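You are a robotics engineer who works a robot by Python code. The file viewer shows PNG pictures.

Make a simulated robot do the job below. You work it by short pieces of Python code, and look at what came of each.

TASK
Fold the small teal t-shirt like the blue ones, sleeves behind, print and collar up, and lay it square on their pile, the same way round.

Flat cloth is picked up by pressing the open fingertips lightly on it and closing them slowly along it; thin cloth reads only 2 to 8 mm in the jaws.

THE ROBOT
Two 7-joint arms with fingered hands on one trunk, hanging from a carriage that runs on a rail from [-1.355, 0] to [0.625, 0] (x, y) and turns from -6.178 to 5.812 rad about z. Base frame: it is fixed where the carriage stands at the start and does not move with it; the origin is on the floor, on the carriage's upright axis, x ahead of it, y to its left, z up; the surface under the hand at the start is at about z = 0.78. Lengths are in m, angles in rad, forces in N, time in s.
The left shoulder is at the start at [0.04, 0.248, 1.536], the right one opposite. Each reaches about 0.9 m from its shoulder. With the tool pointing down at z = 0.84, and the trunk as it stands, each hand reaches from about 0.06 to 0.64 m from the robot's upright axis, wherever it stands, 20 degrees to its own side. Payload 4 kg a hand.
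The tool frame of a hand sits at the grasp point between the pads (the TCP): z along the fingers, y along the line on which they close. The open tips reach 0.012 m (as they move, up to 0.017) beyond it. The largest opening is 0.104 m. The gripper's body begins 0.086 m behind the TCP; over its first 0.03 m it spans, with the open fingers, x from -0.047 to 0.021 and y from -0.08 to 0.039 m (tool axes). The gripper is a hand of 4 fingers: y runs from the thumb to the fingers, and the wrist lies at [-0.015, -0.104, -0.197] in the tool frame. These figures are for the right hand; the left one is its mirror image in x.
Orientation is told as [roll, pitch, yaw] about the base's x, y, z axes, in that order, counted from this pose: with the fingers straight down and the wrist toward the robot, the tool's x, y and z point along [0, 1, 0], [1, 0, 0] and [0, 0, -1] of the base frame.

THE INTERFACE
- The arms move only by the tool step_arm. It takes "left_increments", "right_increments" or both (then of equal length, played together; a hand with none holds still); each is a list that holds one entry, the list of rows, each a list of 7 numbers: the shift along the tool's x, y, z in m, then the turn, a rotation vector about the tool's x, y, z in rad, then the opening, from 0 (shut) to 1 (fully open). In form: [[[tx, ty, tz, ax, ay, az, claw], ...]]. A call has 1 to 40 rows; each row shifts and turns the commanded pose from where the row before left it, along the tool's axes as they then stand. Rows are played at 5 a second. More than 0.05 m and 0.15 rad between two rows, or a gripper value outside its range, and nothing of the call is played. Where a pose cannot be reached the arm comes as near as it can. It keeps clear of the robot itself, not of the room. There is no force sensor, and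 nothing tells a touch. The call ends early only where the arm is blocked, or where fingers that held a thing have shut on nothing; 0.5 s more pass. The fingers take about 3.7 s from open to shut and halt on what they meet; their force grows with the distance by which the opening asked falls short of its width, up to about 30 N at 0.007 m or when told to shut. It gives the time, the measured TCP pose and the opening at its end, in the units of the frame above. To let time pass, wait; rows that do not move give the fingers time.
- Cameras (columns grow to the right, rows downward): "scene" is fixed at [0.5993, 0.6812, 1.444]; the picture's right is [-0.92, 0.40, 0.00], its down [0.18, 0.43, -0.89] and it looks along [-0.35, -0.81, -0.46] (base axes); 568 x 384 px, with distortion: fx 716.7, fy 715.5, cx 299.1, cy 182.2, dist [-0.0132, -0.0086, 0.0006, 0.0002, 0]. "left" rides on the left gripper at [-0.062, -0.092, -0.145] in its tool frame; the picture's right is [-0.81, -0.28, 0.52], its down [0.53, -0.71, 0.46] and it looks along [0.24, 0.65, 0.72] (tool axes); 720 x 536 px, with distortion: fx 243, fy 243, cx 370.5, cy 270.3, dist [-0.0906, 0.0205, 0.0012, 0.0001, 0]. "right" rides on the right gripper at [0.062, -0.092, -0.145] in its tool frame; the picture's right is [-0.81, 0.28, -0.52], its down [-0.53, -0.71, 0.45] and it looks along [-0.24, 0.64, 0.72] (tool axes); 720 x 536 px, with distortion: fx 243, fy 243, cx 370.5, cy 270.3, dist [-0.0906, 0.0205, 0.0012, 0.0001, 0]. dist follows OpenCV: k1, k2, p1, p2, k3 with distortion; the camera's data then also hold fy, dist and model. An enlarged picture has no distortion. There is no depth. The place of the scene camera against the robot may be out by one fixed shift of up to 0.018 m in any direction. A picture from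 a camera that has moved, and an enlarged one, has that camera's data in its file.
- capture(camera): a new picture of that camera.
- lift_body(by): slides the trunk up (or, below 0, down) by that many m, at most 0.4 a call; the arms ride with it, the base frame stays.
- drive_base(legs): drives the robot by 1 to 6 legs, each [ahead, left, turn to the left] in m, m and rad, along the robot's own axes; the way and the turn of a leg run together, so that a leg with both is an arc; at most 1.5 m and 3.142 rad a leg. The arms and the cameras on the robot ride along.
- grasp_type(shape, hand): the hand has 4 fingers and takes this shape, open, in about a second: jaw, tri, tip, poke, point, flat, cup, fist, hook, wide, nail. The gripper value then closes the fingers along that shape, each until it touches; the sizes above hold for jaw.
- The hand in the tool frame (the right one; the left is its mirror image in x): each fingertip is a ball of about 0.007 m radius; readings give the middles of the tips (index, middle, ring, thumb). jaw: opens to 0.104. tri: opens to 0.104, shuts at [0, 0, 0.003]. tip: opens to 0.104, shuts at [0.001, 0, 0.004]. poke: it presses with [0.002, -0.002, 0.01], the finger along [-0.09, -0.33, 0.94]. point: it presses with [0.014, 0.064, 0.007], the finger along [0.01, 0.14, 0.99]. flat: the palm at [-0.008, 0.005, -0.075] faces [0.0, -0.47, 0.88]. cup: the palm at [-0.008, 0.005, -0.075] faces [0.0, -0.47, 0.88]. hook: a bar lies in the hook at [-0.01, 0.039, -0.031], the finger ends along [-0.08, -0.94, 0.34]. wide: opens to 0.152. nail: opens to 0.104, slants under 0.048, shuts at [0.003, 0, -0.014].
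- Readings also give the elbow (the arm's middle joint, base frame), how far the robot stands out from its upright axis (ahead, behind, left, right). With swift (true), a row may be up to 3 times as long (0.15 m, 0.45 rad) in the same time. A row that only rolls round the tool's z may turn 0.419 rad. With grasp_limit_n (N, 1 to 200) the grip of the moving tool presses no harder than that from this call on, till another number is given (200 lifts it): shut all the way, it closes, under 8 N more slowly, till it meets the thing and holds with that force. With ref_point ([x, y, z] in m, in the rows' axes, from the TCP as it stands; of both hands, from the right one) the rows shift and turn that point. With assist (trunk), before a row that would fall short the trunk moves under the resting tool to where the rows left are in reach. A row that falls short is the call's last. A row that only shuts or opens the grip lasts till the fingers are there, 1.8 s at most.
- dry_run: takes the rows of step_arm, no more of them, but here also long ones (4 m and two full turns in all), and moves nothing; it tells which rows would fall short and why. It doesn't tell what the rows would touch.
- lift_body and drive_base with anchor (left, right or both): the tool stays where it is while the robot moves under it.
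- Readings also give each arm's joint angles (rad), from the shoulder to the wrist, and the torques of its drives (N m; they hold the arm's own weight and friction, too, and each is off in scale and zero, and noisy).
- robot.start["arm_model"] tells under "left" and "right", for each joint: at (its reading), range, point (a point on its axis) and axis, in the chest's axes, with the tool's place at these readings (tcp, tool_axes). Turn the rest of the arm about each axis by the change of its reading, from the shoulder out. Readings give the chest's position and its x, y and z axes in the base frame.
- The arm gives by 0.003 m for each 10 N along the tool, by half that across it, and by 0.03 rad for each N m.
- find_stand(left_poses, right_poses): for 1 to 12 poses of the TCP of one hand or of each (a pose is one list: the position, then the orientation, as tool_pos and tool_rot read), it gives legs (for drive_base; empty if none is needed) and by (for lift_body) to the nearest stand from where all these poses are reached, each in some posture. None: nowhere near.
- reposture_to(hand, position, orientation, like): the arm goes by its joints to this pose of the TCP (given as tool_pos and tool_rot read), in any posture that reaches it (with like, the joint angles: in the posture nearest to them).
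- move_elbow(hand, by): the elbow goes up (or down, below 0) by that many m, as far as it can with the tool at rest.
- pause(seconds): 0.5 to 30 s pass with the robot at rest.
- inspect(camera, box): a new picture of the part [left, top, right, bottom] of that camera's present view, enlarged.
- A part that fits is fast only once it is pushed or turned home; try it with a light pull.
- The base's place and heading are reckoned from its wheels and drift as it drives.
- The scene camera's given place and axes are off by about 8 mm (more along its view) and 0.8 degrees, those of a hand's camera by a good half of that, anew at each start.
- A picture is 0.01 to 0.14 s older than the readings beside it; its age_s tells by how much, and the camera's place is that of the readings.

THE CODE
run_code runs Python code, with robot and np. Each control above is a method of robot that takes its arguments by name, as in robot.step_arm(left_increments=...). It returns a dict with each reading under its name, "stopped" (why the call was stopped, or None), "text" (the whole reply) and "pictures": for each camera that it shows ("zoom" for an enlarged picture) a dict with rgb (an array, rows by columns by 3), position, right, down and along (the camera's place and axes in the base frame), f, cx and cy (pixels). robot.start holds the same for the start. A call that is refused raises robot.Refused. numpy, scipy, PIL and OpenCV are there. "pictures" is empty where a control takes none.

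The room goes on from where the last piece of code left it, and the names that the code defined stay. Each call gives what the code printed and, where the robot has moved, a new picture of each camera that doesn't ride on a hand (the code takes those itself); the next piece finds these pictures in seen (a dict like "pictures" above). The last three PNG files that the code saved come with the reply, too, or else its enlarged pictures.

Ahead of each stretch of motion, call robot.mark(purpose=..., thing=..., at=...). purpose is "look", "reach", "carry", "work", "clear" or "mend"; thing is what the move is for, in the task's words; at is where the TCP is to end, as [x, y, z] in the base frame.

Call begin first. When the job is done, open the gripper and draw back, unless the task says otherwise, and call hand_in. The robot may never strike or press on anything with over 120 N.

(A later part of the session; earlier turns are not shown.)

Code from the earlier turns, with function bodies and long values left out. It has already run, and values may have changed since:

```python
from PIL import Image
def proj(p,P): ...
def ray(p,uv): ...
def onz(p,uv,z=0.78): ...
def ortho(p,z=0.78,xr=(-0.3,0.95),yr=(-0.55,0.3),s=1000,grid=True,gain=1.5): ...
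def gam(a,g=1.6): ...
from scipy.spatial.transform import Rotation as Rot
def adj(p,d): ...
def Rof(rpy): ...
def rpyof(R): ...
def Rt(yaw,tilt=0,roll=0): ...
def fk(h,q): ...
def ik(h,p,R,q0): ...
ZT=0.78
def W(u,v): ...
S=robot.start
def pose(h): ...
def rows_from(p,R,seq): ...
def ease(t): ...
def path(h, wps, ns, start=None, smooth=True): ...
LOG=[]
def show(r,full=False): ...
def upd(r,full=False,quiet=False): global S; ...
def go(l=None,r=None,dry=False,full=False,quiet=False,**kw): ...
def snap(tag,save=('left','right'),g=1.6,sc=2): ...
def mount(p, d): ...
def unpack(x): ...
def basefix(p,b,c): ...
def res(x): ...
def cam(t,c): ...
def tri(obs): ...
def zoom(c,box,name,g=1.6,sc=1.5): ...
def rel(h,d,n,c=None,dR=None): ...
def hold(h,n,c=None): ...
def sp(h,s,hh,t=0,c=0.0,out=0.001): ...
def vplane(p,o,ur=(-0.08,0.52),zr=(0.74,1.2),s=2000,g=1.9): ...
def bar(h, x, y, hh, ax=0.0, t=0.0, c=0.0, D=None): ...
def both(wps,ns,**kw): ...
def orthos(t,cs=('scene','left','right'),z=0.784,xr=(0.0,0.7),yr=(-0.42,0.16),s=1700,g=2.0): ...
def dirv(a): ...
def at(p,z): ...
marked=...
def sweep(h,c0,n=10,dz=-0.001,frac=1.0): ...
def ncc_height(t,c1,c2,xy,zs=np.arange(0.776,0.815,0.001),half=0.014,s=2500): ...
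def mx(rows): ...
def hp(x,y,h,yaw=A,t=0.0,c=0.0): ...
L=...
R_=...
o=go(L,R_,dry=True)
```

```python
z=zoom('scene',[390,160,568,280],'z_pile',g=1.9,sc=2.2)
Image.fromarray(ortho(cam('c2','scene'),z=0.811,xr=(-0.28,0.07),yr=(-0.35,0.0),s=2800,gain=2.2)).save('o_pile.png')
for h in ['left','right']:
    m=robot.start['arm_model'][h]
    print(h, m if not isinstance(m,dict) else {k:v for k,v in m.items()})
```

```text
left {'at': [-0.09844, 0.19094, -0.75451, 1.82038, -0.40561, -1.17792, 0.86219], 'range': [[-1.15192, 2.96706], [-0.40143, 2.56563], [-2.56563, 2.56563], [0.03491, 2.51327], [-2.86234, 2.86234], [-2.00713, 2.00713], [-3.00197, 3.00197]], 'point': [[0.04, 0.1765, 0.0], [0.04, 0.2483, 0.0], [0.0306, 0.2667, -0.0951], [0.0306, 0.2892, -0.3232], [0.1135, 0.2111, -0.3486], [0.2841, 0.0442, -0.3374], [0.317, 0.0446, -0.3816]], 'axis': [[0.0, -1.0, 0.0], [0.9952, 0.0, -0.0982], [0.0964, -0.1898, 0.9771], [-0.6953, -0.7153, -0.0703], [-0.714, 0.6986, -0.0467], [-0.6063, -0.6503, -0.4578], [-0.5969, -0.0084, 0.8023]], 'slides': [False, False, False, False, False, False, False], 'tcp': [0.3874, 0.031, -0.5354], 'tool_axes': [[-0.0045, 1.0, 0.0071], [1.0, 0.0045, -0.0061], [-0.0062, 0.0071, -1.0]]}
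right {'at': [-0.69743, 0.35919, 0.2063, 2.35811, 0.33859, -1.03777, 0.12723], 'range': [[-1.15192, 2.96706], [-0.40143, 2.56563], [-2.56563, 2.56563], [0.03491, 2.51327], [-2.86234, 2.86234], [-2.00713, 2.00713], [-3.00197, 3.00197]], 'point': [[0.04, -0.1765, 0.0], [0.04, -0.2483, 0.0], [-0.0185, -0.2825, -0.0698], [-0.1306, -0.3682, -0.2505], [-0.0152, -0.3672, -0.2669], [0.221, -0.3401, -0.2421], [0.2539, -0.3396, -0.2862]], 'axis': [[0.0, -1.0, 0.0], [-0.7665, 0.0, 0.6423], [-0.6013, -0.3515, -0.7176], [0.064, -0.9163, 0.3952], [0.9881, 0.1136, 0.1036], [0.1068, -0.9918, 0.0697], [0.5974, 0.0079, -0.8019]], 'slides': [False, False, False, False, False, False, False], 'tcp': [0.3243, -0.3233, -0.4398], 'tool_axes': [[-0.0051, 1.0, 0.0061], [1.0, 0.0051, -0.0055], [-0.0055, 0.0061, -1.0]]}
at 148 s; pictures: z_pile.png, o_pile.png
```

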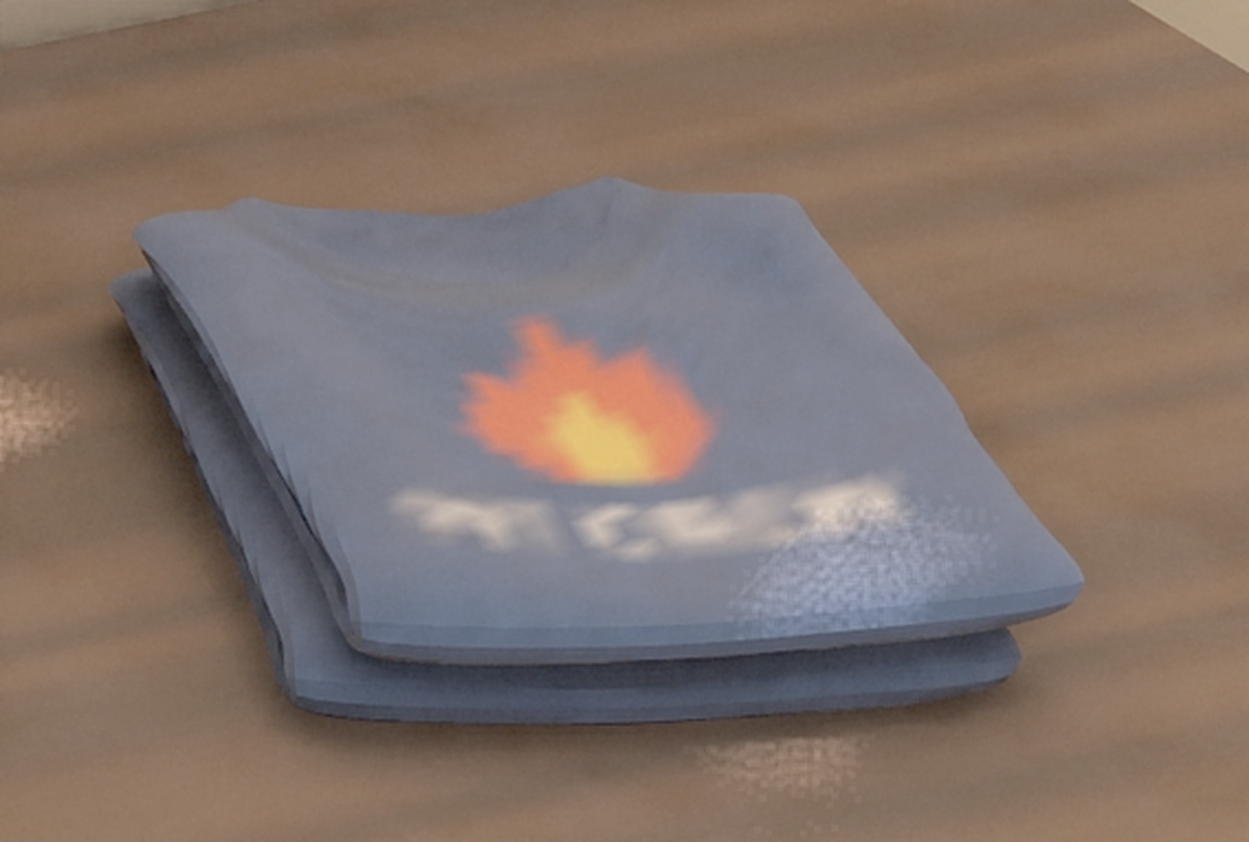

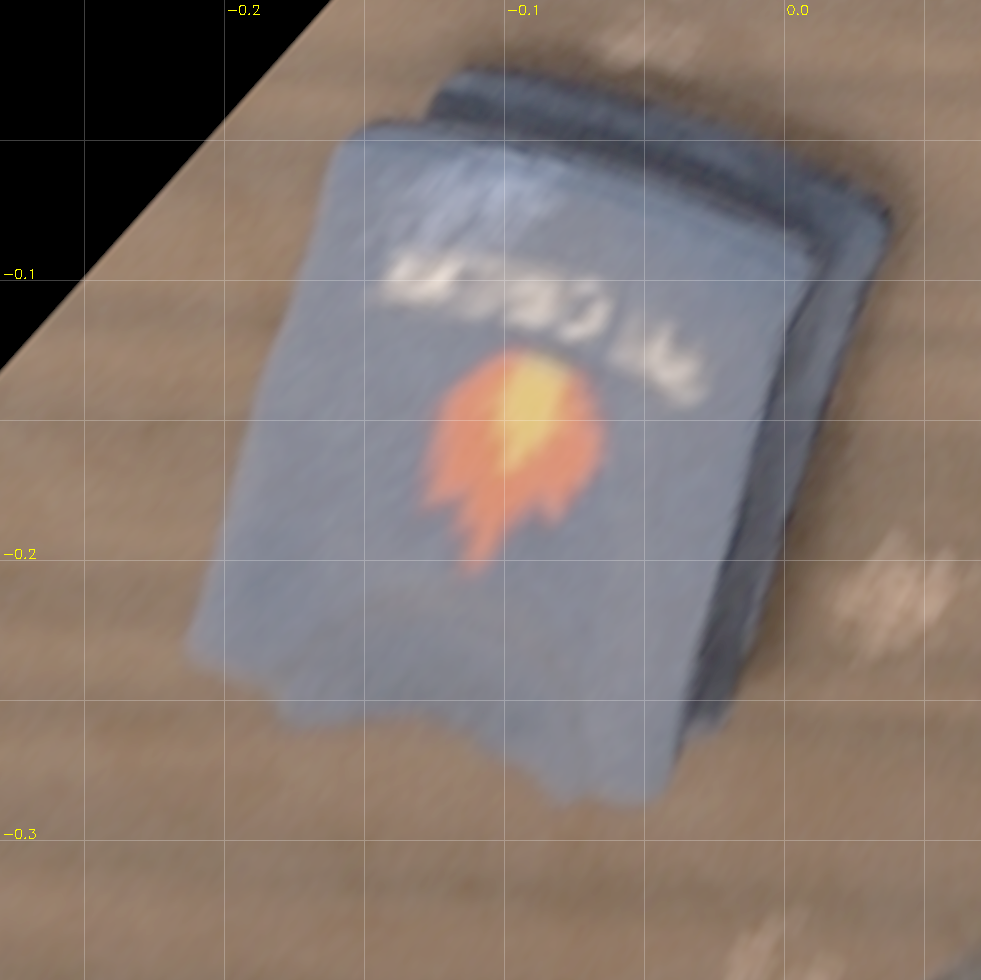

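```python
def Rz(a): return Rot.from_rotvec([0,0,a]).as_matrix()
def emu(bx,hd,cz):
    b=S['robot x, y, heading']; cz0=S['chest position'][2]
    Q=Rz(b[2]-hd)
    def f(w): return (Q@(w[0]-np.array([bx,0,cz]))+np.array([b[0],b[1],cz0]),Q@w[1],w[2])
    return f
TH=np.radians(22)
def foldway(y0,y1,x0,yaw,roll):
    pts=[(0,0.01,0.04),(-0.012,0.06,0),(-0.045,0.11,0),(-0.095,0.15,-0.05),(-0.16,0.175,-0.1),(-0.225,0.165,-0.15),(-0.29,0.125,-0.2),(-0.34,0.08,-0.2),(-0.367,0.04,-0.2)]
    return [(np.array([x0+dx,y0+(y1-y0)*i/8,ZT+h]),Rt(yaw,t,roll),0) for i,(dx,h,t) in enumerate(pts)]
print(Rt(0,0,0.1)[:,2])
WL=foldway(0.025,0.022,0.585,-TH,0); WR=foldway(-0.093,-0.106,0.588,TH,0)
def trial(bx,hd,cz,WL,WR,pre=True):
    f=emu(bx,np.radians(hd),cz)
    def up(w,d): return (w[0]+np.array([0,0,d]),w[1],w[2])
    l=[f(w) for w in ([up(WL[0],0.1)] if pre else [])+WL]; r=[f(w) for w in ([up(WR[0],0.1)] if pre else [])+WR]
    o=robot.dry_run(left_increments=[rows_from(*pose('left'),l)],right_increments=[rows_from(*pose('right'),r)])
    t=[x for x in o['text'].split('\n') if 'fingertips' not in x]
    print((bx,hd,cz),' | '.join(t)[:700])
for bx,hd,cz in [(0.30,-55,1.557),(0.25,-55,1.52),(0.20,-55,1.48),(0.25,-45,1.52),(0.2,-45,1.50),(0.3,-65,1.54),(0.35,-55,1.557)]:
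    trial(bx,hd,cz,WL,WR)
```

```text
[ 0.          0.09983342 -0.99500417]
(0.3, -55, 1.557) left hand would fall short: row 9, 10 (row 9: the arm would meet the robot's body; short by 0.034 m and 0.0 rad; the last pose is in reach with the trunk moved by -0.15 m; with assist the robot looks for a place from which the rows are in reach) | right hand would fall short: row 2, 3 (row 2: the arm would meet the robot's body; short by 0.044 m and 0.0 rad; another posture of the arm reaches the last pose; with assist the robot looks for a place from which the rows are in reach)
(0.25, -55, 1.52) left hand would fall short: row 10 (row 10: the arm would meet the robot's body; short by 0.018 m and 0.0 rad; the last pose is in reach with the trunk moved by -0.05 m; with assist the robot looks for a place from which the rows are in reach) | right hand would fall short: row 2, 3 (row 2: the arm would meet the robot's body; short by 0.05 m and 0.0 rad; another posture of the arm reaches the last pose; with assist the robot looks for a place from which the rows are in reach)
(0.2, -55, 1.48) right hand would fall short: row 2, 3 (row 2: the arm would meet the robot's body; short by 0.062 m and 0.0 rad; another posture of the arm reaches the last pose; with assist the robot looks for a place from which the rows are in reach)
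(0.25, -45, 1.52) right hand would fall short: row 2 (row 2: the arm would meet the robot's body; short by 0.017 m and 0.0 rad; another posture of the arm reaches the last pose; with assist the robot looks for a place from which the rows are in reach)
(0.2, -45, 1.5) right hand would fall short: row 2 (row 2: the arm would meet the robot's body; short by 0.048 m and 0.0 rad; another posture of the arm reaches the last pose; with assist the robot looks for a place from which the rows are in reach)
(0.3, -65, 1.54) left hand would fall short: row 9, 10 (row 9: the arm would meet the robot's body; short by 0.043 m and 0.0 rad; the last pose is in reach with the trunk moved by -0.3 m; with assist the robot looks for a place from which the rows are in reach) | right hand would fall short: row 2, 3 (row 2: the arm would meet the robot's body; short by 0.075 m and 0.0 rad; another posture of the arm reaches the last pose; with assist the robot looks for a place from which the rows are in reach)
(0.35, -55, 1.557) left hand would fall short: row 8, 9, 10 (row 8: the arm would meet the robot's body; short by 0.008 m and 0.0 rad; the last pose is in reach with the trunk moved by -0.3 m; with assist the robot looks for a place from which the rows are in reach)
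at 148 s; pictures: scene
```

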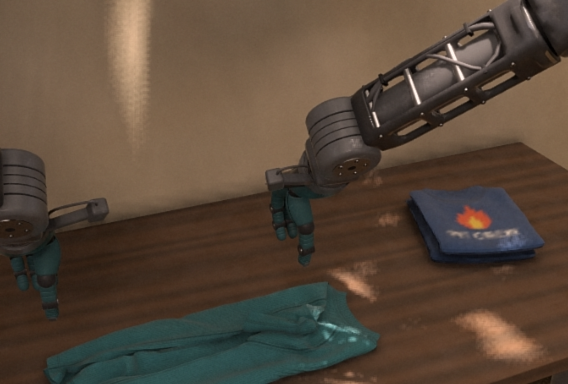

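```python
import re
def trial(bx,hd,cz,WL,WR,pre=True,n=90):
    f=emu(bx,np.radians(hd),cz)
    def up(w,d): return (w[0]+np.array([0,0,d]),w[1],w[2])
    l=[f(w) for w in ([up(WL[0],0.1)] if pre else [])+WL]; r=[f(w) for w in ([up(WR[0],0.1)] if pre else [])+WR]
    o=robot.dry_run(left_increments=[rows_from(*pose('left'),l)],right_increments=[rows_from(*pose('right'),r)])
    t=[x.replace(' hand would fall short','').replace("the arm would meet the robot's ",'')[:n] for x in o['text'].split('\n') if 'fingertips' not in x]
    print((bx,hd,cz),' | '.join(t))
for hd in [-55,-45,-35]:
    for cz in [1.50,1.44,1.38]:
        for bx in [0.2,0.25,0.3]:
            trial(bx,hd,cz,WL,WR,n=60)
```

```text
(0.2, -55, 1.5) right: row 2, 3 (row 2: body; short by 0.088 m and 0.0 rad; 
(0.25, -55, 1.5) right: row 2 (row 2: body; short by 0.025 m and 0.0 rad; ano
(0.3, -55, 1.5) left: row 10 (row 10: body; short by 0.049 m and 0.0 rad; th
(0.2, -55, 1.44) right: row 2 (row 2: body; short by 0.025 m and 0.0 rad; ano
(0.25, -55, 1.44) every row is in reach
(0.3, -55, 1.44) left: row 10 (row 10: body; short by 0.017 m and 0.0 rad; th
(0.2, -55, 1.38) left: row 5, 6 (row 5: joint 1, 4 at its end (1 is at the sh
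(0.25, -55, 1.38) every row is in reach
(0.3, -55, 1.38) every row is in reach
(0.2, -45, 1.5) right: row 2 (row 2: body; short by 0.048 m and 0.0 rad; ano
(0.25, -45, 1.5) every row is in reach
(0.3, -45, 1.5) left: row 10 (row 10: body; short by 0.021 m and 0.0 rad; th
(0.2, -45, 1.44) every row is in reach
(0.25, -45, 1.44) every row is in reach
(0.3, -45, 1.44) every row is in reach
(0.2, -45, 1.38) left: row 6 (row 6: joint 4 at its end (1 is at the shoulder
(0.25, -45, 1.38) every row is in reach
(0.3, -45, 1.38) every row is in reach
(0.2, -35, 1.5) every row is in reach
(0.25, -35, 1.5) every row is in reach
(0.3, -35, 1.5) every row is in reach
(0.2, -35, 1.44) every row is in reach
(0.25, -35, 1.44) every row is in reach
(0.3, -35, 1.44) every row is in reach
(0.2, -35, 1.38) left: row 6 (row 6: joint 4 at its end (1 is at the shoulder
(0.25, -35, 1.38) every row is in reach
(0.3, -35, 1.38) every row is in reach
at 148 s; pictures: scene
```

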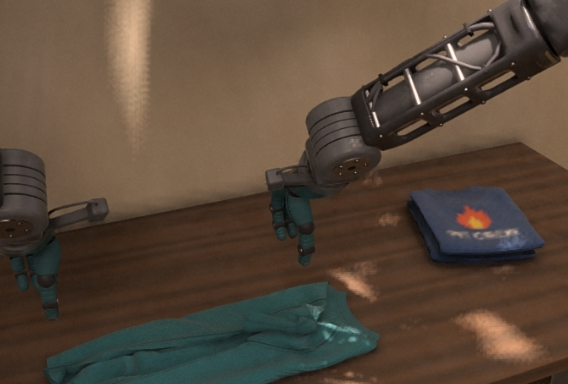

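```python
def chest(s):
    return np.array(s['chest position']), np.array(s['chest axes']).T
rowsd=[]
for s in LOG:
    if 'right_joint angles' not in s: continue
    c,C=chest(s)
    for h,sg in [('right',-1),('left',1)]:
        q=s[h+'_joint angles']; p,R,pts=fk(h,q)
        sh,el,wr=pts[1],pts[3],pts[6]
        u=(wr-sh)/np.linalg.norm(wr-sh); e=el-sh; e=e-(e@u)*u
        yaw=np.degrees(np.arctan2(R[1,1],R[0,1]))
        rowsd.append((s['time'],h,np.round(p*[1,sg,1],2),round(-sg*yaw),np.round(el*[1,sg,1],2),round(np.degrees(np.arctan2(e[1]*sg,e[0]))),round(np.linalg.norm(e),2),np.round(q,2)))
last=None
for r in rowsd:
    if r[1]=='right':
        if last is None or np.linalg.norm(r[2]-last)>0.06: print(r); last=r[2]
```

```text
(2.7, 'right', array([ 0.24,  0.19, -0.61]), 0, array([-0.16,  0.31, -0.25]), 162, np.float64(0.27), array([-0.78,  0.22, -0.26,  1.98, -0.4 , -0.6 ,  0.59]))
(10.8, 'right', array([ 0.24,  0.19, -0.7 ]), 0, array([-0.13,  0.28, -0.28]), 167, np.float64(0.23), array([-0.65,  0.12, -0.22,  1.62, -0.5 , -0.38,  0.65]))
(14.3, 'right', array([ 0.24,  0.18, -0.83]), 0, array([ 0.01,  0.3 , -0.32]), 139, np.float64(0.12), array([-0.18,  0.23, -0.76,  0.87, -1.33, -0.42,  2.01]))
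(25.7, 'right', array([ 0.24,  0.17, -0.75]), 0, array([-0.05,  0.35, -0.3 ]), 137, np.float64(0.2), array([-0.36,  0.39, -0.7 ,  1.37, -0.87, -0.54,  1.49]))
(29.8, 'right', array([ 0.26,  0.17, -0.48]), -1, array([-0.06,  0.46, -0.23]), 123, np.float64(0.3), array([-0.52,  0.77, -0.63,  2.37, -0.37, -1.14,  1.09]))
(35.7, 'right', array([ 0.18,  0.2 , -0.65]), 4, array([-0.1 ,  0.43, -0.23]), 131, np.float64(0.26), array([-0.63,  0.65, -0.67,  1.84, -0.78, -0.65,  1.4 ]))
(39.3, 'right', array([-0.  ,  0.22, -0.74]), 4, array([-0.15,  0.4 , -0.22]), 133, np.float64(0.21), array([-0.78,  0.53, -0.73,  1.42, -1.53, -0.59,  2.11]))
(41.9, 'right', array([-0.08,  0.2 , -0.82]), 4, array([-0.11,  0.33, -0.28]), 131, np.float64(0.12), array([-0.56,  0.32, -0.92,  0.84, -1.74, -0.63,  2.48]))
(45.6, 'right', array([-0.04,  0.2 , -0.7 ]), 4, array([-0.17,  0.4 , -0.19]), 134, np.float64(0.23), array([-0.92,  0.55, -0.69,  1.62, -1.28, -0.61,  1.81]))
(48.9, 'right', array([ 0.2 ,  0.11, -0.82]), 2, array([-0.03,  0.27, -0.32]), 145, np.float64(0.13), array([-0.27,  0.13, -0.7 ,  0.95, -1.26, -0.46,  1.76]))
(62.9, 'right', array([ 0.07,  0.14, -0.7 ]), 3, array([-0.15,  0.36, -0.24]), 140, np.float64(0.24), array([-0.76,  0.41, -0.68,  1.66, -1.05, -0.62,  1.47]))
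(65.9, 'right', array([ 0.09,  0.07, -0.81]), 50, array([-0.1 ,  0.26, -0.3 ]), 155, np.float64(0.16), array([-0.52,  0.09, -0.43,  1.06, -1.4 ,  0.15,  0.95]))
(76.1, 'right', array([ 0.14,  0.11, -0.64]), 7, array([-0.18,  0.32, -0.23]), 153, np.float64(0.26), array([-0.84,  0.26, -0.52,  1.86, -0.92, -0.55,  1.04]))
(79.5, 'right', array([ 0.08,  0.1 , -0.71]), 6, array([-0.16,  0.3 , -0.25]), 151, np.float64(0.22), array([-0.77,  0.22, -0.59,  1.52, -1.38, -0.5 ,  1.57]))
(95.2, 'right', array([ 0.32,  0.1 , -0.41]), 4, array([-0.08,  0.34, -0.29]), 145, np.float64(0.3), array([-0.48,  0.33, -0.57,  2.4 , -0.42, -1.2 ,  0.61]))
(101.6, 'right', array([-0.06,  0.11, -0.68]), 4, array([-0.2 ,  0.34, -0.2 ]), 142, np.float64(0.23), array([-0.94,  0.35, -0.73,  1.62, -1.25, -0.67,  1.59]))
(105.6, 'right', array([ 0.04,  0.09, -0.8 ]), 4, array([-0.08,  0.29, -0.3 ]), 141, np.float64(0.17), array([-0.46,  0.19, -0.74,  1.21, -0.42, -0.68,  0.99]))
(110.1, 'right', array([ 0.07,  0.11, -0.7 ]), 4, array([-0.15,  0.34, -0.25]), 144, np.float64(0.24), array([-0.74,  0.34, -0.67,  1.67, -0.82, -0.67,  1.19]))
(112.4, 'right', array([ 0.03,  0.11, -0.82]), 9, array([-0.09,  0.29, -0.29]), 140, np.float64(0.14), array([-0.5 ,  0.18, -0.8 ,  0.96, -1.62, -0.52,  2.06]))
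(119.6, 'right', array([-0.07,  0.11, -0.81]), 10, array([-0.07,  0.2 , -0.3 ]), 167, np.float64(0.03), array([-0.4 , -0.06, -1.09,  0.22, -2.06, -1.05,  2.8 ]))
(123.2, 'right', array([-0.05,  0.11, -0.75]), 10, array([-0.15,  0.31, -0.26]), 132, np.float64(0.16), array([-0.68,  0.28, -0.96,  1.04, -1.95, -0.9 ,  2.38]))
(125.4, 'right', array([ 0.02,  0.11, -0.75]), 10, array([-0.13,  0.32, -0.27]), 134, np.float64(0.17), array([-0.61,  0.3 , -0.9 ,  1.16, -1.84, -0.76,  2.26]))
(129.8, 'right', array([ 0.11,  0.1 , -0.66]), 4, array([-0.17,  0.33, -0.24]), 148, np.float64(0.25), array([-0.8 ,  0.31, -0.61,  1.81, -0.88, -0.67,  1.13]))
(132.7, 'right', array([ 0.26,  0.09, -0.75]), 6, array([-0.03,  0.29, -0.31]), 144, np.float64(0.19), array([-0.3 ,  0.2 , -0.66,  1.31, -0.72, -0.54,  1.13]))
(142.8, 'right', array([ 0.03,  0.11, -0.74]), 4, array([-0.12,  0.3 , -0.28]), 133, np.float64(0.15), array([-0.57,  0.25, -0.99,  1.  , -1.97, -1.06,  2.48]))
(147.7, 'right', array([ 0.06,  0.11, -0.64]), 4, array([-0.19,  0.35, -0.21]), 144, np.float64(0.26), array([-0.9 ,  0.38, -0.68,  1.8 , -1.24, -0.66,  1.5 ]))
at 148 s; pictures: none, as the robot has not moved
```

```python
def thumbpose(T,yaw,c,h,t=0.04,roll=0.0):
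    d=np.array([np.cos(yaw),np.sin(yaw)]); p=np.array(T)+d*(0.008+0.052*c)
    return (np.array([p[0],p[1],ZT+h]),Rt(yaw,t,roll),c)
WL=foldway(0.025,0.022,0.585,-TH,-0.05); WR=foldway(-0.093,-0.106,0.591,TH,0.05)
GL=thumbpose((0.577,0.027),-TH,0.45,0.01,roll=-0.05); GR=thumbpose((0.584,-0.096),TH,0.45,0.01,roll=0.05)
for st in [(0.255,-50,1.46),(0.255,-50,1.44),(0.265,-50,1.45),(0.245,-50,1.45),(0.255,-47,1.46)]:
    trial(*st,[GL]+WL,[GR]+WR,n=120)
# does the dry run see hand against hand?
for yw,sep in [(0,0.115),(10,0.115),(15,0.115),(22,0.115),(22,0.09),(22,0.07)]:
    a=np.radians(yw)
    l=[(np.array([0.45,-0.035+s/2,0.85]),Rt(-a,0,-0.05),0.45) for s in (0.3,0.2,sep)]
    r=[(np.array([0.45,-0.035-s/2,0.85]),Rt(a,0,0.05),0.45) for s in (0.3,0.2,sep)]
    print(yw,sep,end=' '); trial(0.255,-50,1.46,l,r,pre=False,n=140)
```

```text
(0.255, -50, 1.46) every row is in reach
(0.255, -50, 1.44) every row is in reach
(0.265, -50, 1.45) every row is in reach
(0.245, -50, 1.45) every row is in reach
(0.255, -47, 1.46) every row is in reach
0 0.115 (0.255, -50, 1.46) every row is in reach
10 0.115 (0.255, -50, 1.46) every row is in reach
15 0.115 (0.255, -50, 1.46) every row is in reach
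22 0.115 (0.255, -50, 1.46) every row is in reach
22 0.09 (0.255, -50, 1.46) every row is in reach
22 0.07 (0.255, -50, 1.46) every row is in reach
at 148 s; pictures: scene
```

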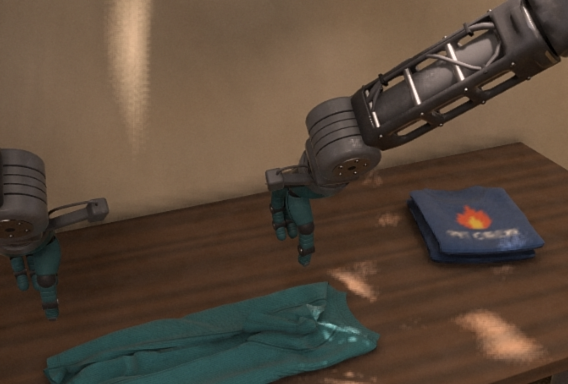

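```python
robot.mark(purpose="reach", thing="hem corners of the teal t-shirt", at=[0.606,0.015,0.79])
b=S['robot x, y, heading']; dx=0.255-b[0]-0.008
legs=[[float(dx*np.cos(b[2])),float(-dx*np.sin(b[2])),0.0],[0.0,0.0,float(np.radians(-50)-b[2])]]
print(legs)
upd(robot.drive_base(legs=legs))
```

```text
[[0.009177380714161153, -0.14500988132960918, 0.0], [0.0, 0.0, 0.7613353740028351]]
t 150.9 stopped None base [0.2533, 0.0023, -0.883] chest z 1.5566 out [0.25, 0.27, 0.47, 0.43]
left [0.4576, 0.0821, 0.9049] [-0.002, 0.002, -0.828] w 0.0512 elbow [0.435, 0.3922, 1.373]
right [0.2039, -0.1122, 0.9143] [0.002, 0.007, -0.822] w 0.0512 elbow [-0.139, -0.0771, 1.3471]
at 151 s; pictures: scene
```

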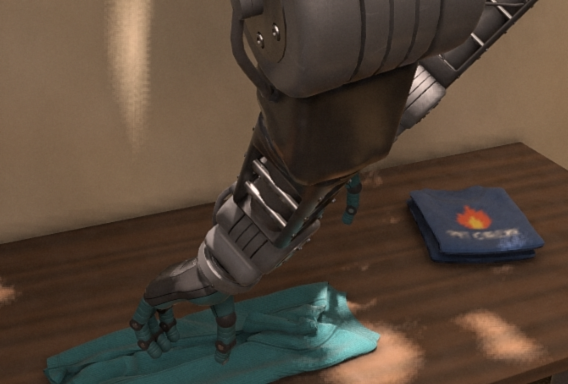

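```python
def up(w,d,dy=0.0): return (w[0]+np.array([0,dy,d]),w[1],w[2])
L=path('left',[(np.array([0.54,0.055,0.925]),Rt(np.radians(-33),0.02,-0.03),0.47),up(GL,0.15,0.004)],[7,7])
R_=path('right',[(np.array([0.42,-0.125,0.935]),Rt(np.radians(-8),0.02,0.03),0.47),up(GR,0.15,-0.004)],[7,7])
print(mx(L),mx(R_))
o=go(L,R_,dry=True)
if 'every row is in reach' in o['text'] and mx(R_)[0]<=0.05 and mx(R_)[1]<=0.15:
    go(L,R_)
```

```text
(np.float64(0.017), np.float64(0.048)) (np.float64(0.041), np.float64(0.13))
every row is in reach
left fingertips at the last pose, as now bent (base frame): [[0.634, 0.001, 0.935], [0.641, 0.017, 0.934], [0.647, 0.033, 0.937], [0.575, 0.032, 0.938]]
right fingertips at the last pose, as now bent (base frame): [[0.641, -0.07, 0.935], [0.648, -0.086, 0.934], [0.654, -0.102, 0.938], [0.582, -0.101, 0.939]]
t 154.1 stopped None base [0.2533, 0.0023, -0.883] chest z 1.557 out [0.36, 0.22, 0.49, 0.31]
left [0.6067, 0.0192, 0.9401] [-0.047, 0.042, -0.384] w 0.0473 elbow [0.482, 0.3668, 1.339]
right [0.6131, -0.0885, 0.9408] [0.052, 0.037, 0.379] w 0.0473 elbow [0.2209, -0.2543, 1.2691]
at 154 s; pictures: scene
```

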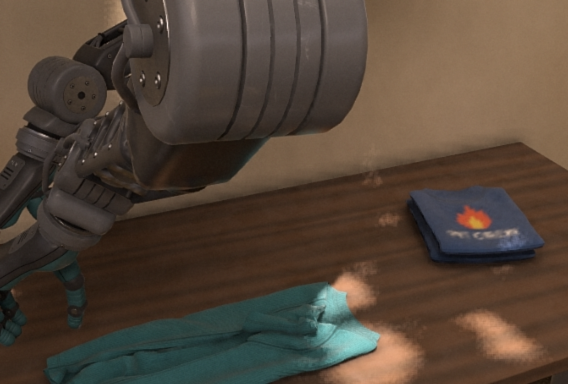

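```python
upd(robot.lift_body(by=-0.105))
snap('d0',save=('left',))
marked('d0','left',(0.48,0.70),(-0.17,0.09),z=0.785)
marked('d0','right',(0.48,0.70),(-0.17,0.09),z=0.785)
```

```text
t 155.9 stopped None base [0.2533, 0.0023, -0.883] chest z 1.4519 out [0.36, 0.22, 0.49, 0.31]
left [0.6062, 0.0193, 0.8359] [-0.047, 0.04, -0.384] w 0.0473 elbow [0.48, 0.3671, 1.234]
right [0.6135, -0.0885, 0.836] [0.052, 0.037, 0.381] w 0.0473 elbow [0.221, -0.253, 1.1628]
at 156 s; pictures: scene, d0_left.png, m_d0_left.png, m_d0_right.png
```

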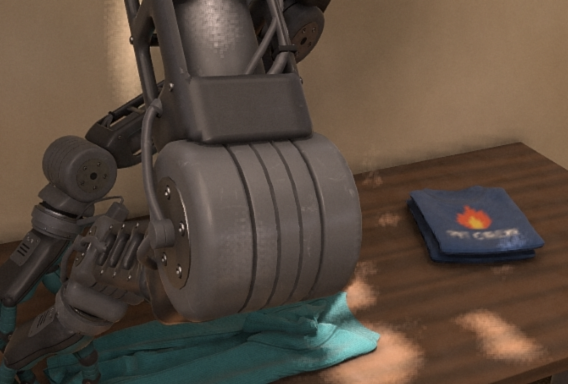

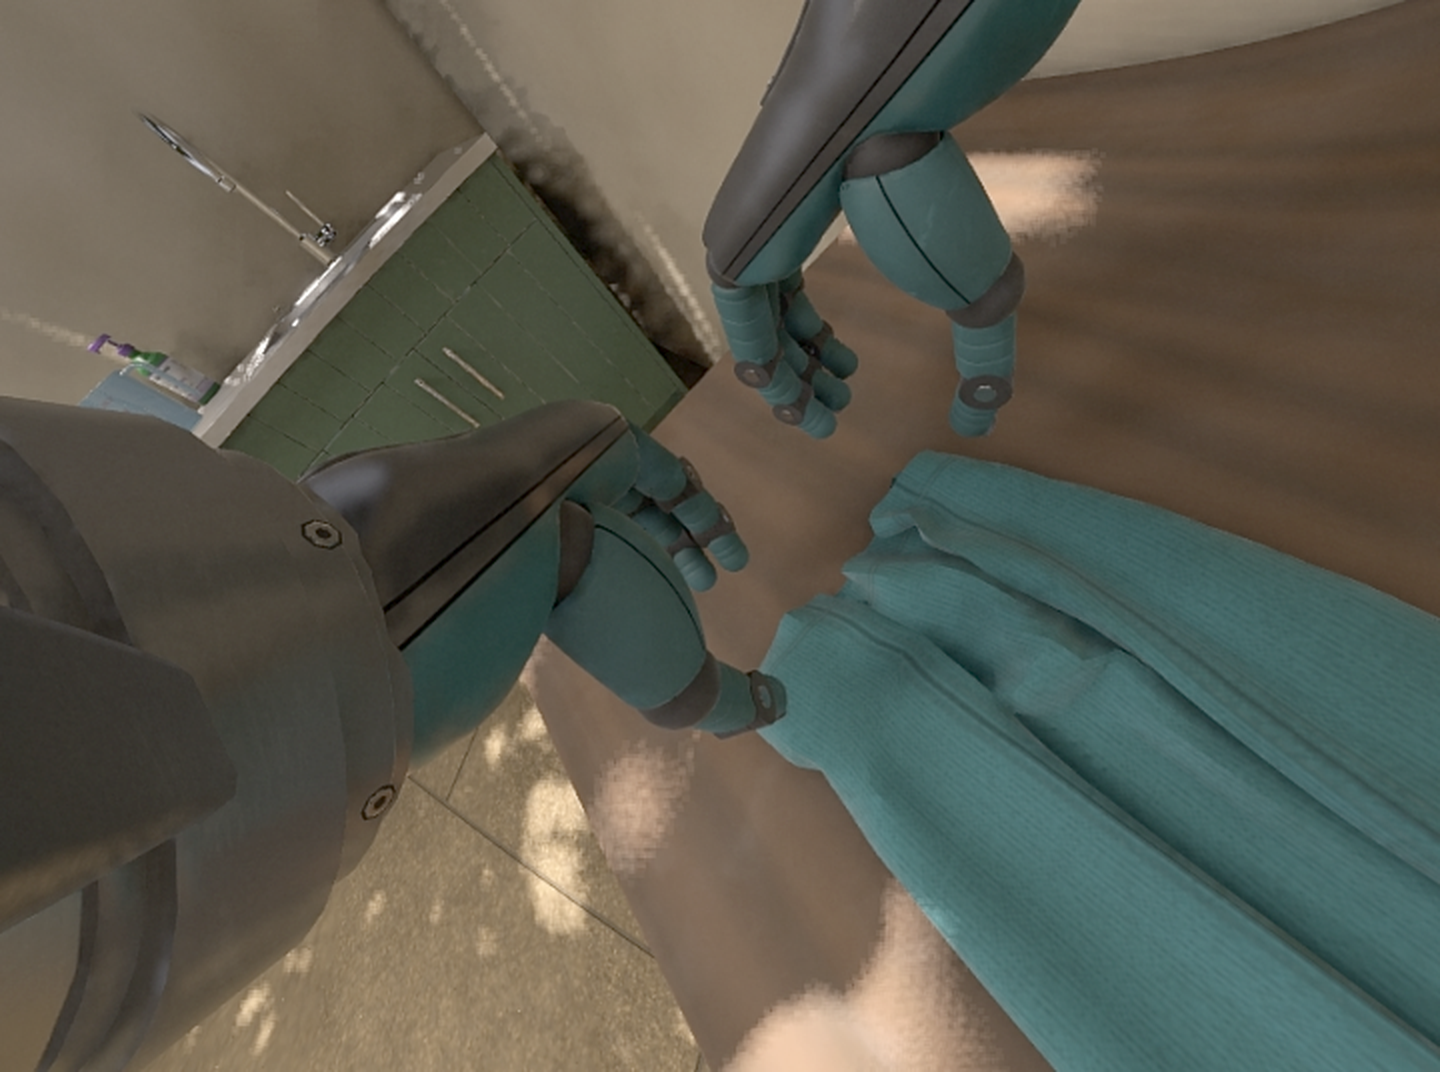

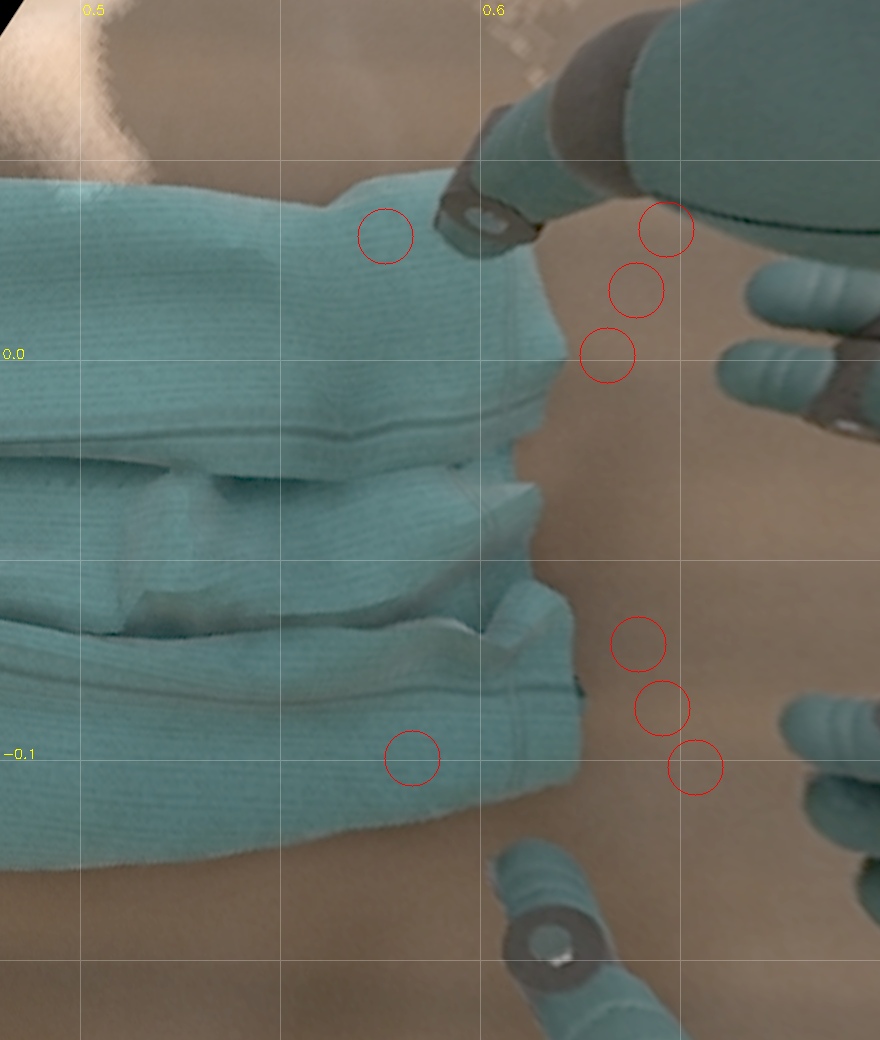

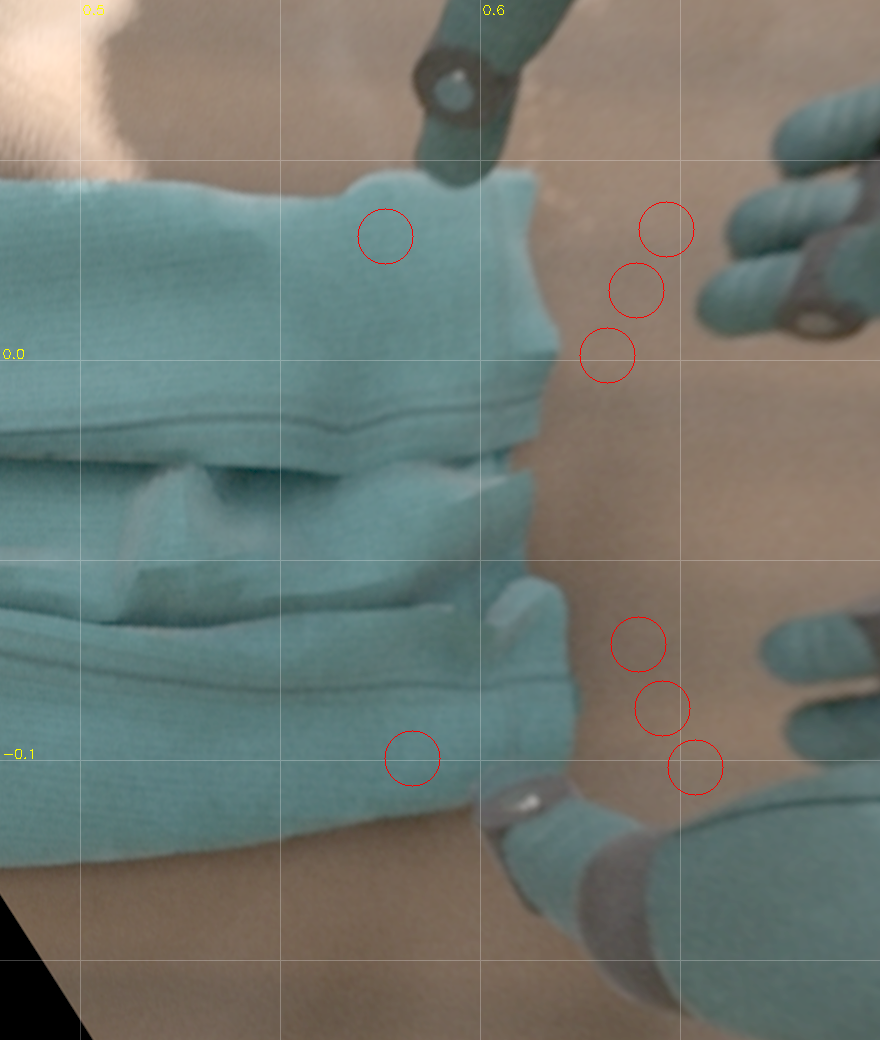

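```python
GL=thumbpose((0.580,0.025),-TH,0.45,0.0115,t=0.06,roll=-0.04); GR=thumbpose((0.588,-0.094),TH,0.45,0.0105,t=0.06,roll=0.04)
def tq(): 
    for h in ['left','right']: print(h,S[h+'_joint torques'],S[h+'_fingertips'])
tq()
L=path('left',[up(GL,0.012),GL],[3,3]); R_=path('right',[up(GR,0.012),GR],[3,3])
go(L,R_); tq()
snap('d1',save=('left','right'))
```

```text
left [-2.49, 4.27, 1.17, 4.66, -0.71, 0.22, 0.07] [[-0.0069, 0.0308, 0.0044], [0.0108, 0.0313, 0.004], [0.0276, 0.0325, 0.0009], [-0.0003, -0.0318, 0.0033]]
right [8.71, -9.22, 1.89, 7.82, 0.2, 0.73, 0.05] [[0.0061, 0.0309, 0.0048], [-0.0108, 0.0306, 0.004], [-0.0275, 0.0325, -0.0005], [0.0007, -0.0322, 0.0026]]
t 158.1 stopped None base [0.2533, 0.0023, -0.883] chest z 1.4525 out [0.35, 0.21, 0.47, 0.32]
left [0.6099, 0.0128, 0.7926] [-0.047, 0.054, -0.384] w 0.0479 elbow [0.476, 0.344, 1.2109]
right [0.6177, -0.082, 0.7912] [0.035, 0.058, 0.384] w 0.0477 elbow [0.2689, -0.2479, 1.191]
left [-2.8, 5.11, 0.9, 3.62, -0.15, -0.01, 0.03] [[-0.0069, 0.0308, 0.0044], [0.0114, 0.0299, 0.0039], [0.0276, 0.0325, 0.0009], [-0.0003, -0.0318, 0.0033]]
right [9.68, -7.36, 2.2, 5.37, -0.01, 0.39, 0.13] [[0.0061, 0.0309, 0.0048], [-0.0111, 0.0295, 0.0027], [-0.0275, 0.0325, -0.0005], [0.0007, -0.0322, 0.0026]]
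at 158 s; pictures: scene, d1_left.png, d1_right.png
```

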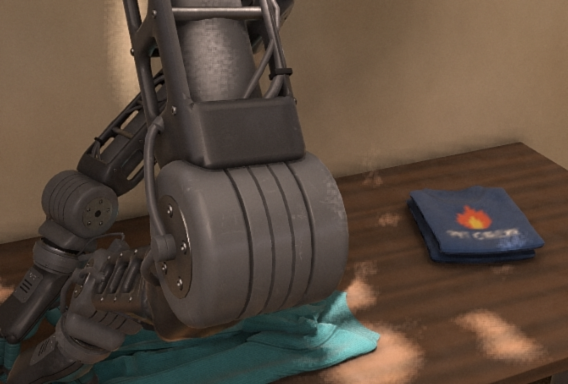

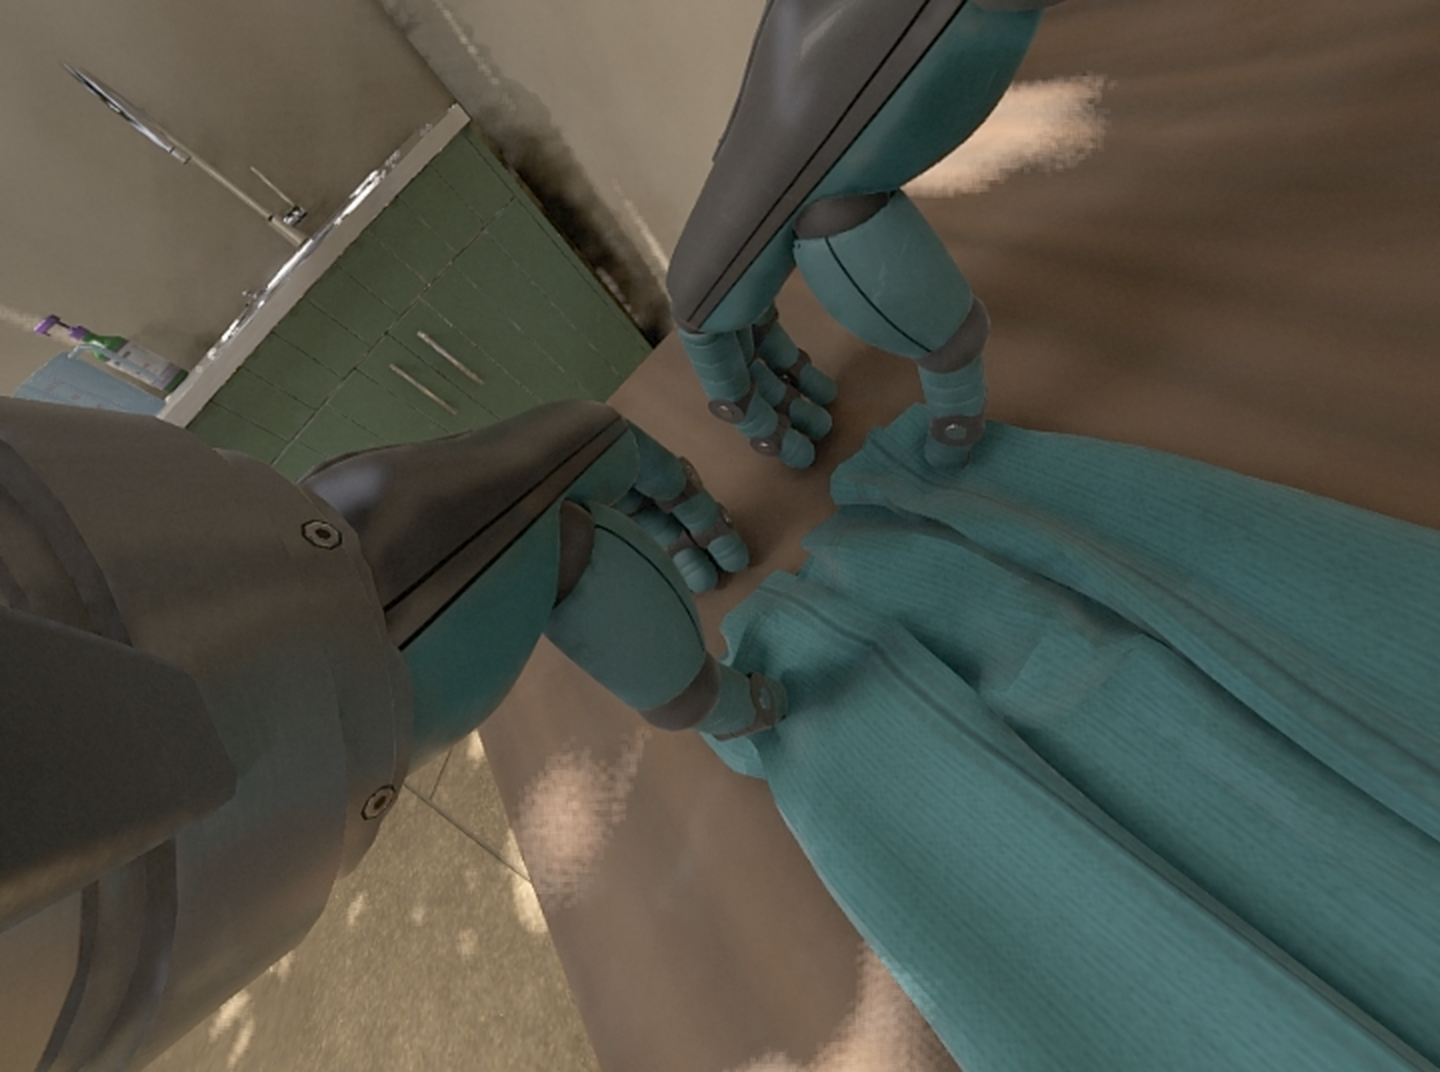

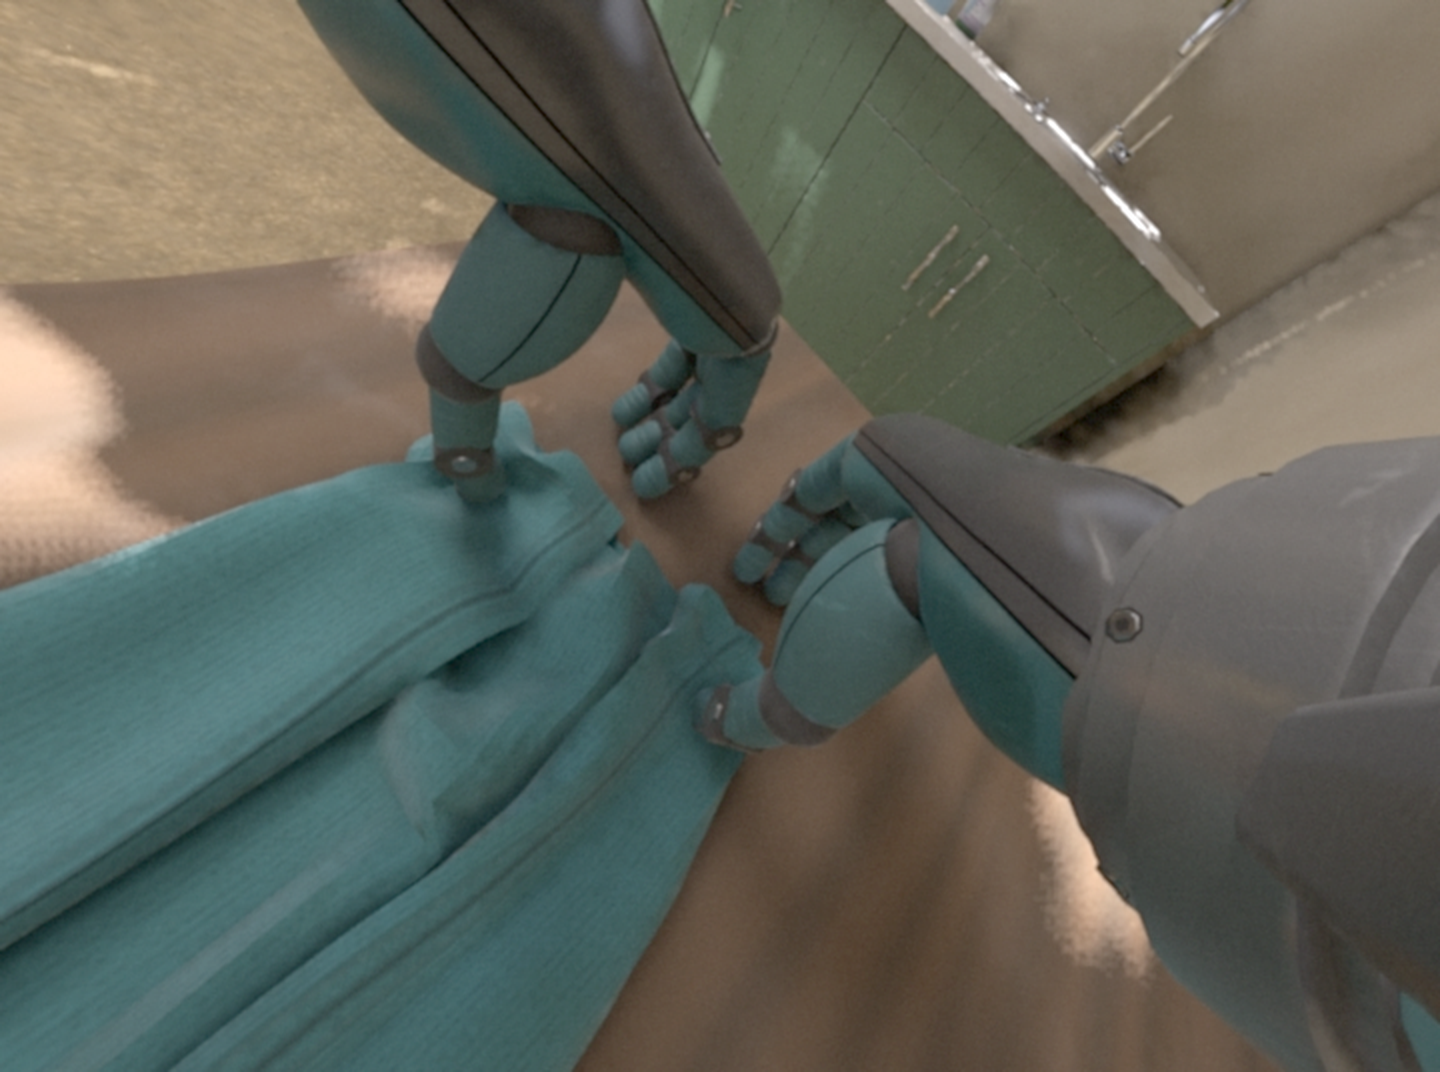

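```python
L=sweep('left',0.45,n=11,dz=-0.0018)+[[0,0,0,0,0,0,0]]*1; R_=sweep('right',0.45,n=11,dz=-0.0018)+[[0,0,0,0,0,0,0]]*1
go(L,R_); tq()
snap('d2',save=('left','right'))
```

```text
t 161.0 stopped None base [0.2533, 0.0023, -0.883] chest z 1.4522 out [0.34, 0.22, 0.46, 0.31]
left [0.5884, 0.0208, 0.7915] [-0.049, 0.052, -0.386] w 0.0045 elbow [0.464, 0.349, 1.2148]
right [0.5963, -0.0915, 0.79] [0.036, 0.059, 0.384] w 0.0034 elbow [0.2411, -0.2631, 1.1771]
left [-4.32, 4.57, 0.43, 2.93, 0.0, -0.2, 0.01] [[-0.008, 0.0083, 0.0031], [0.0131, 0.0105, 0.0031], [0.0282, 0.006, 0.0007], [0.0021, 0.0078, -0.0043]]
right [8.26, -6.46, 1.84, 5.96, 0.06, 0.23, 0.12] [[0.0072, 0.0104, 0.0041], [-0.011, 0.0061, 0.0019], [-0.0282, 0.0033, -0.0004], [0.0012, -0.0012, -0.0001]]
at 161 s; pictures: scene, d2_left.png, d2_right.png
```

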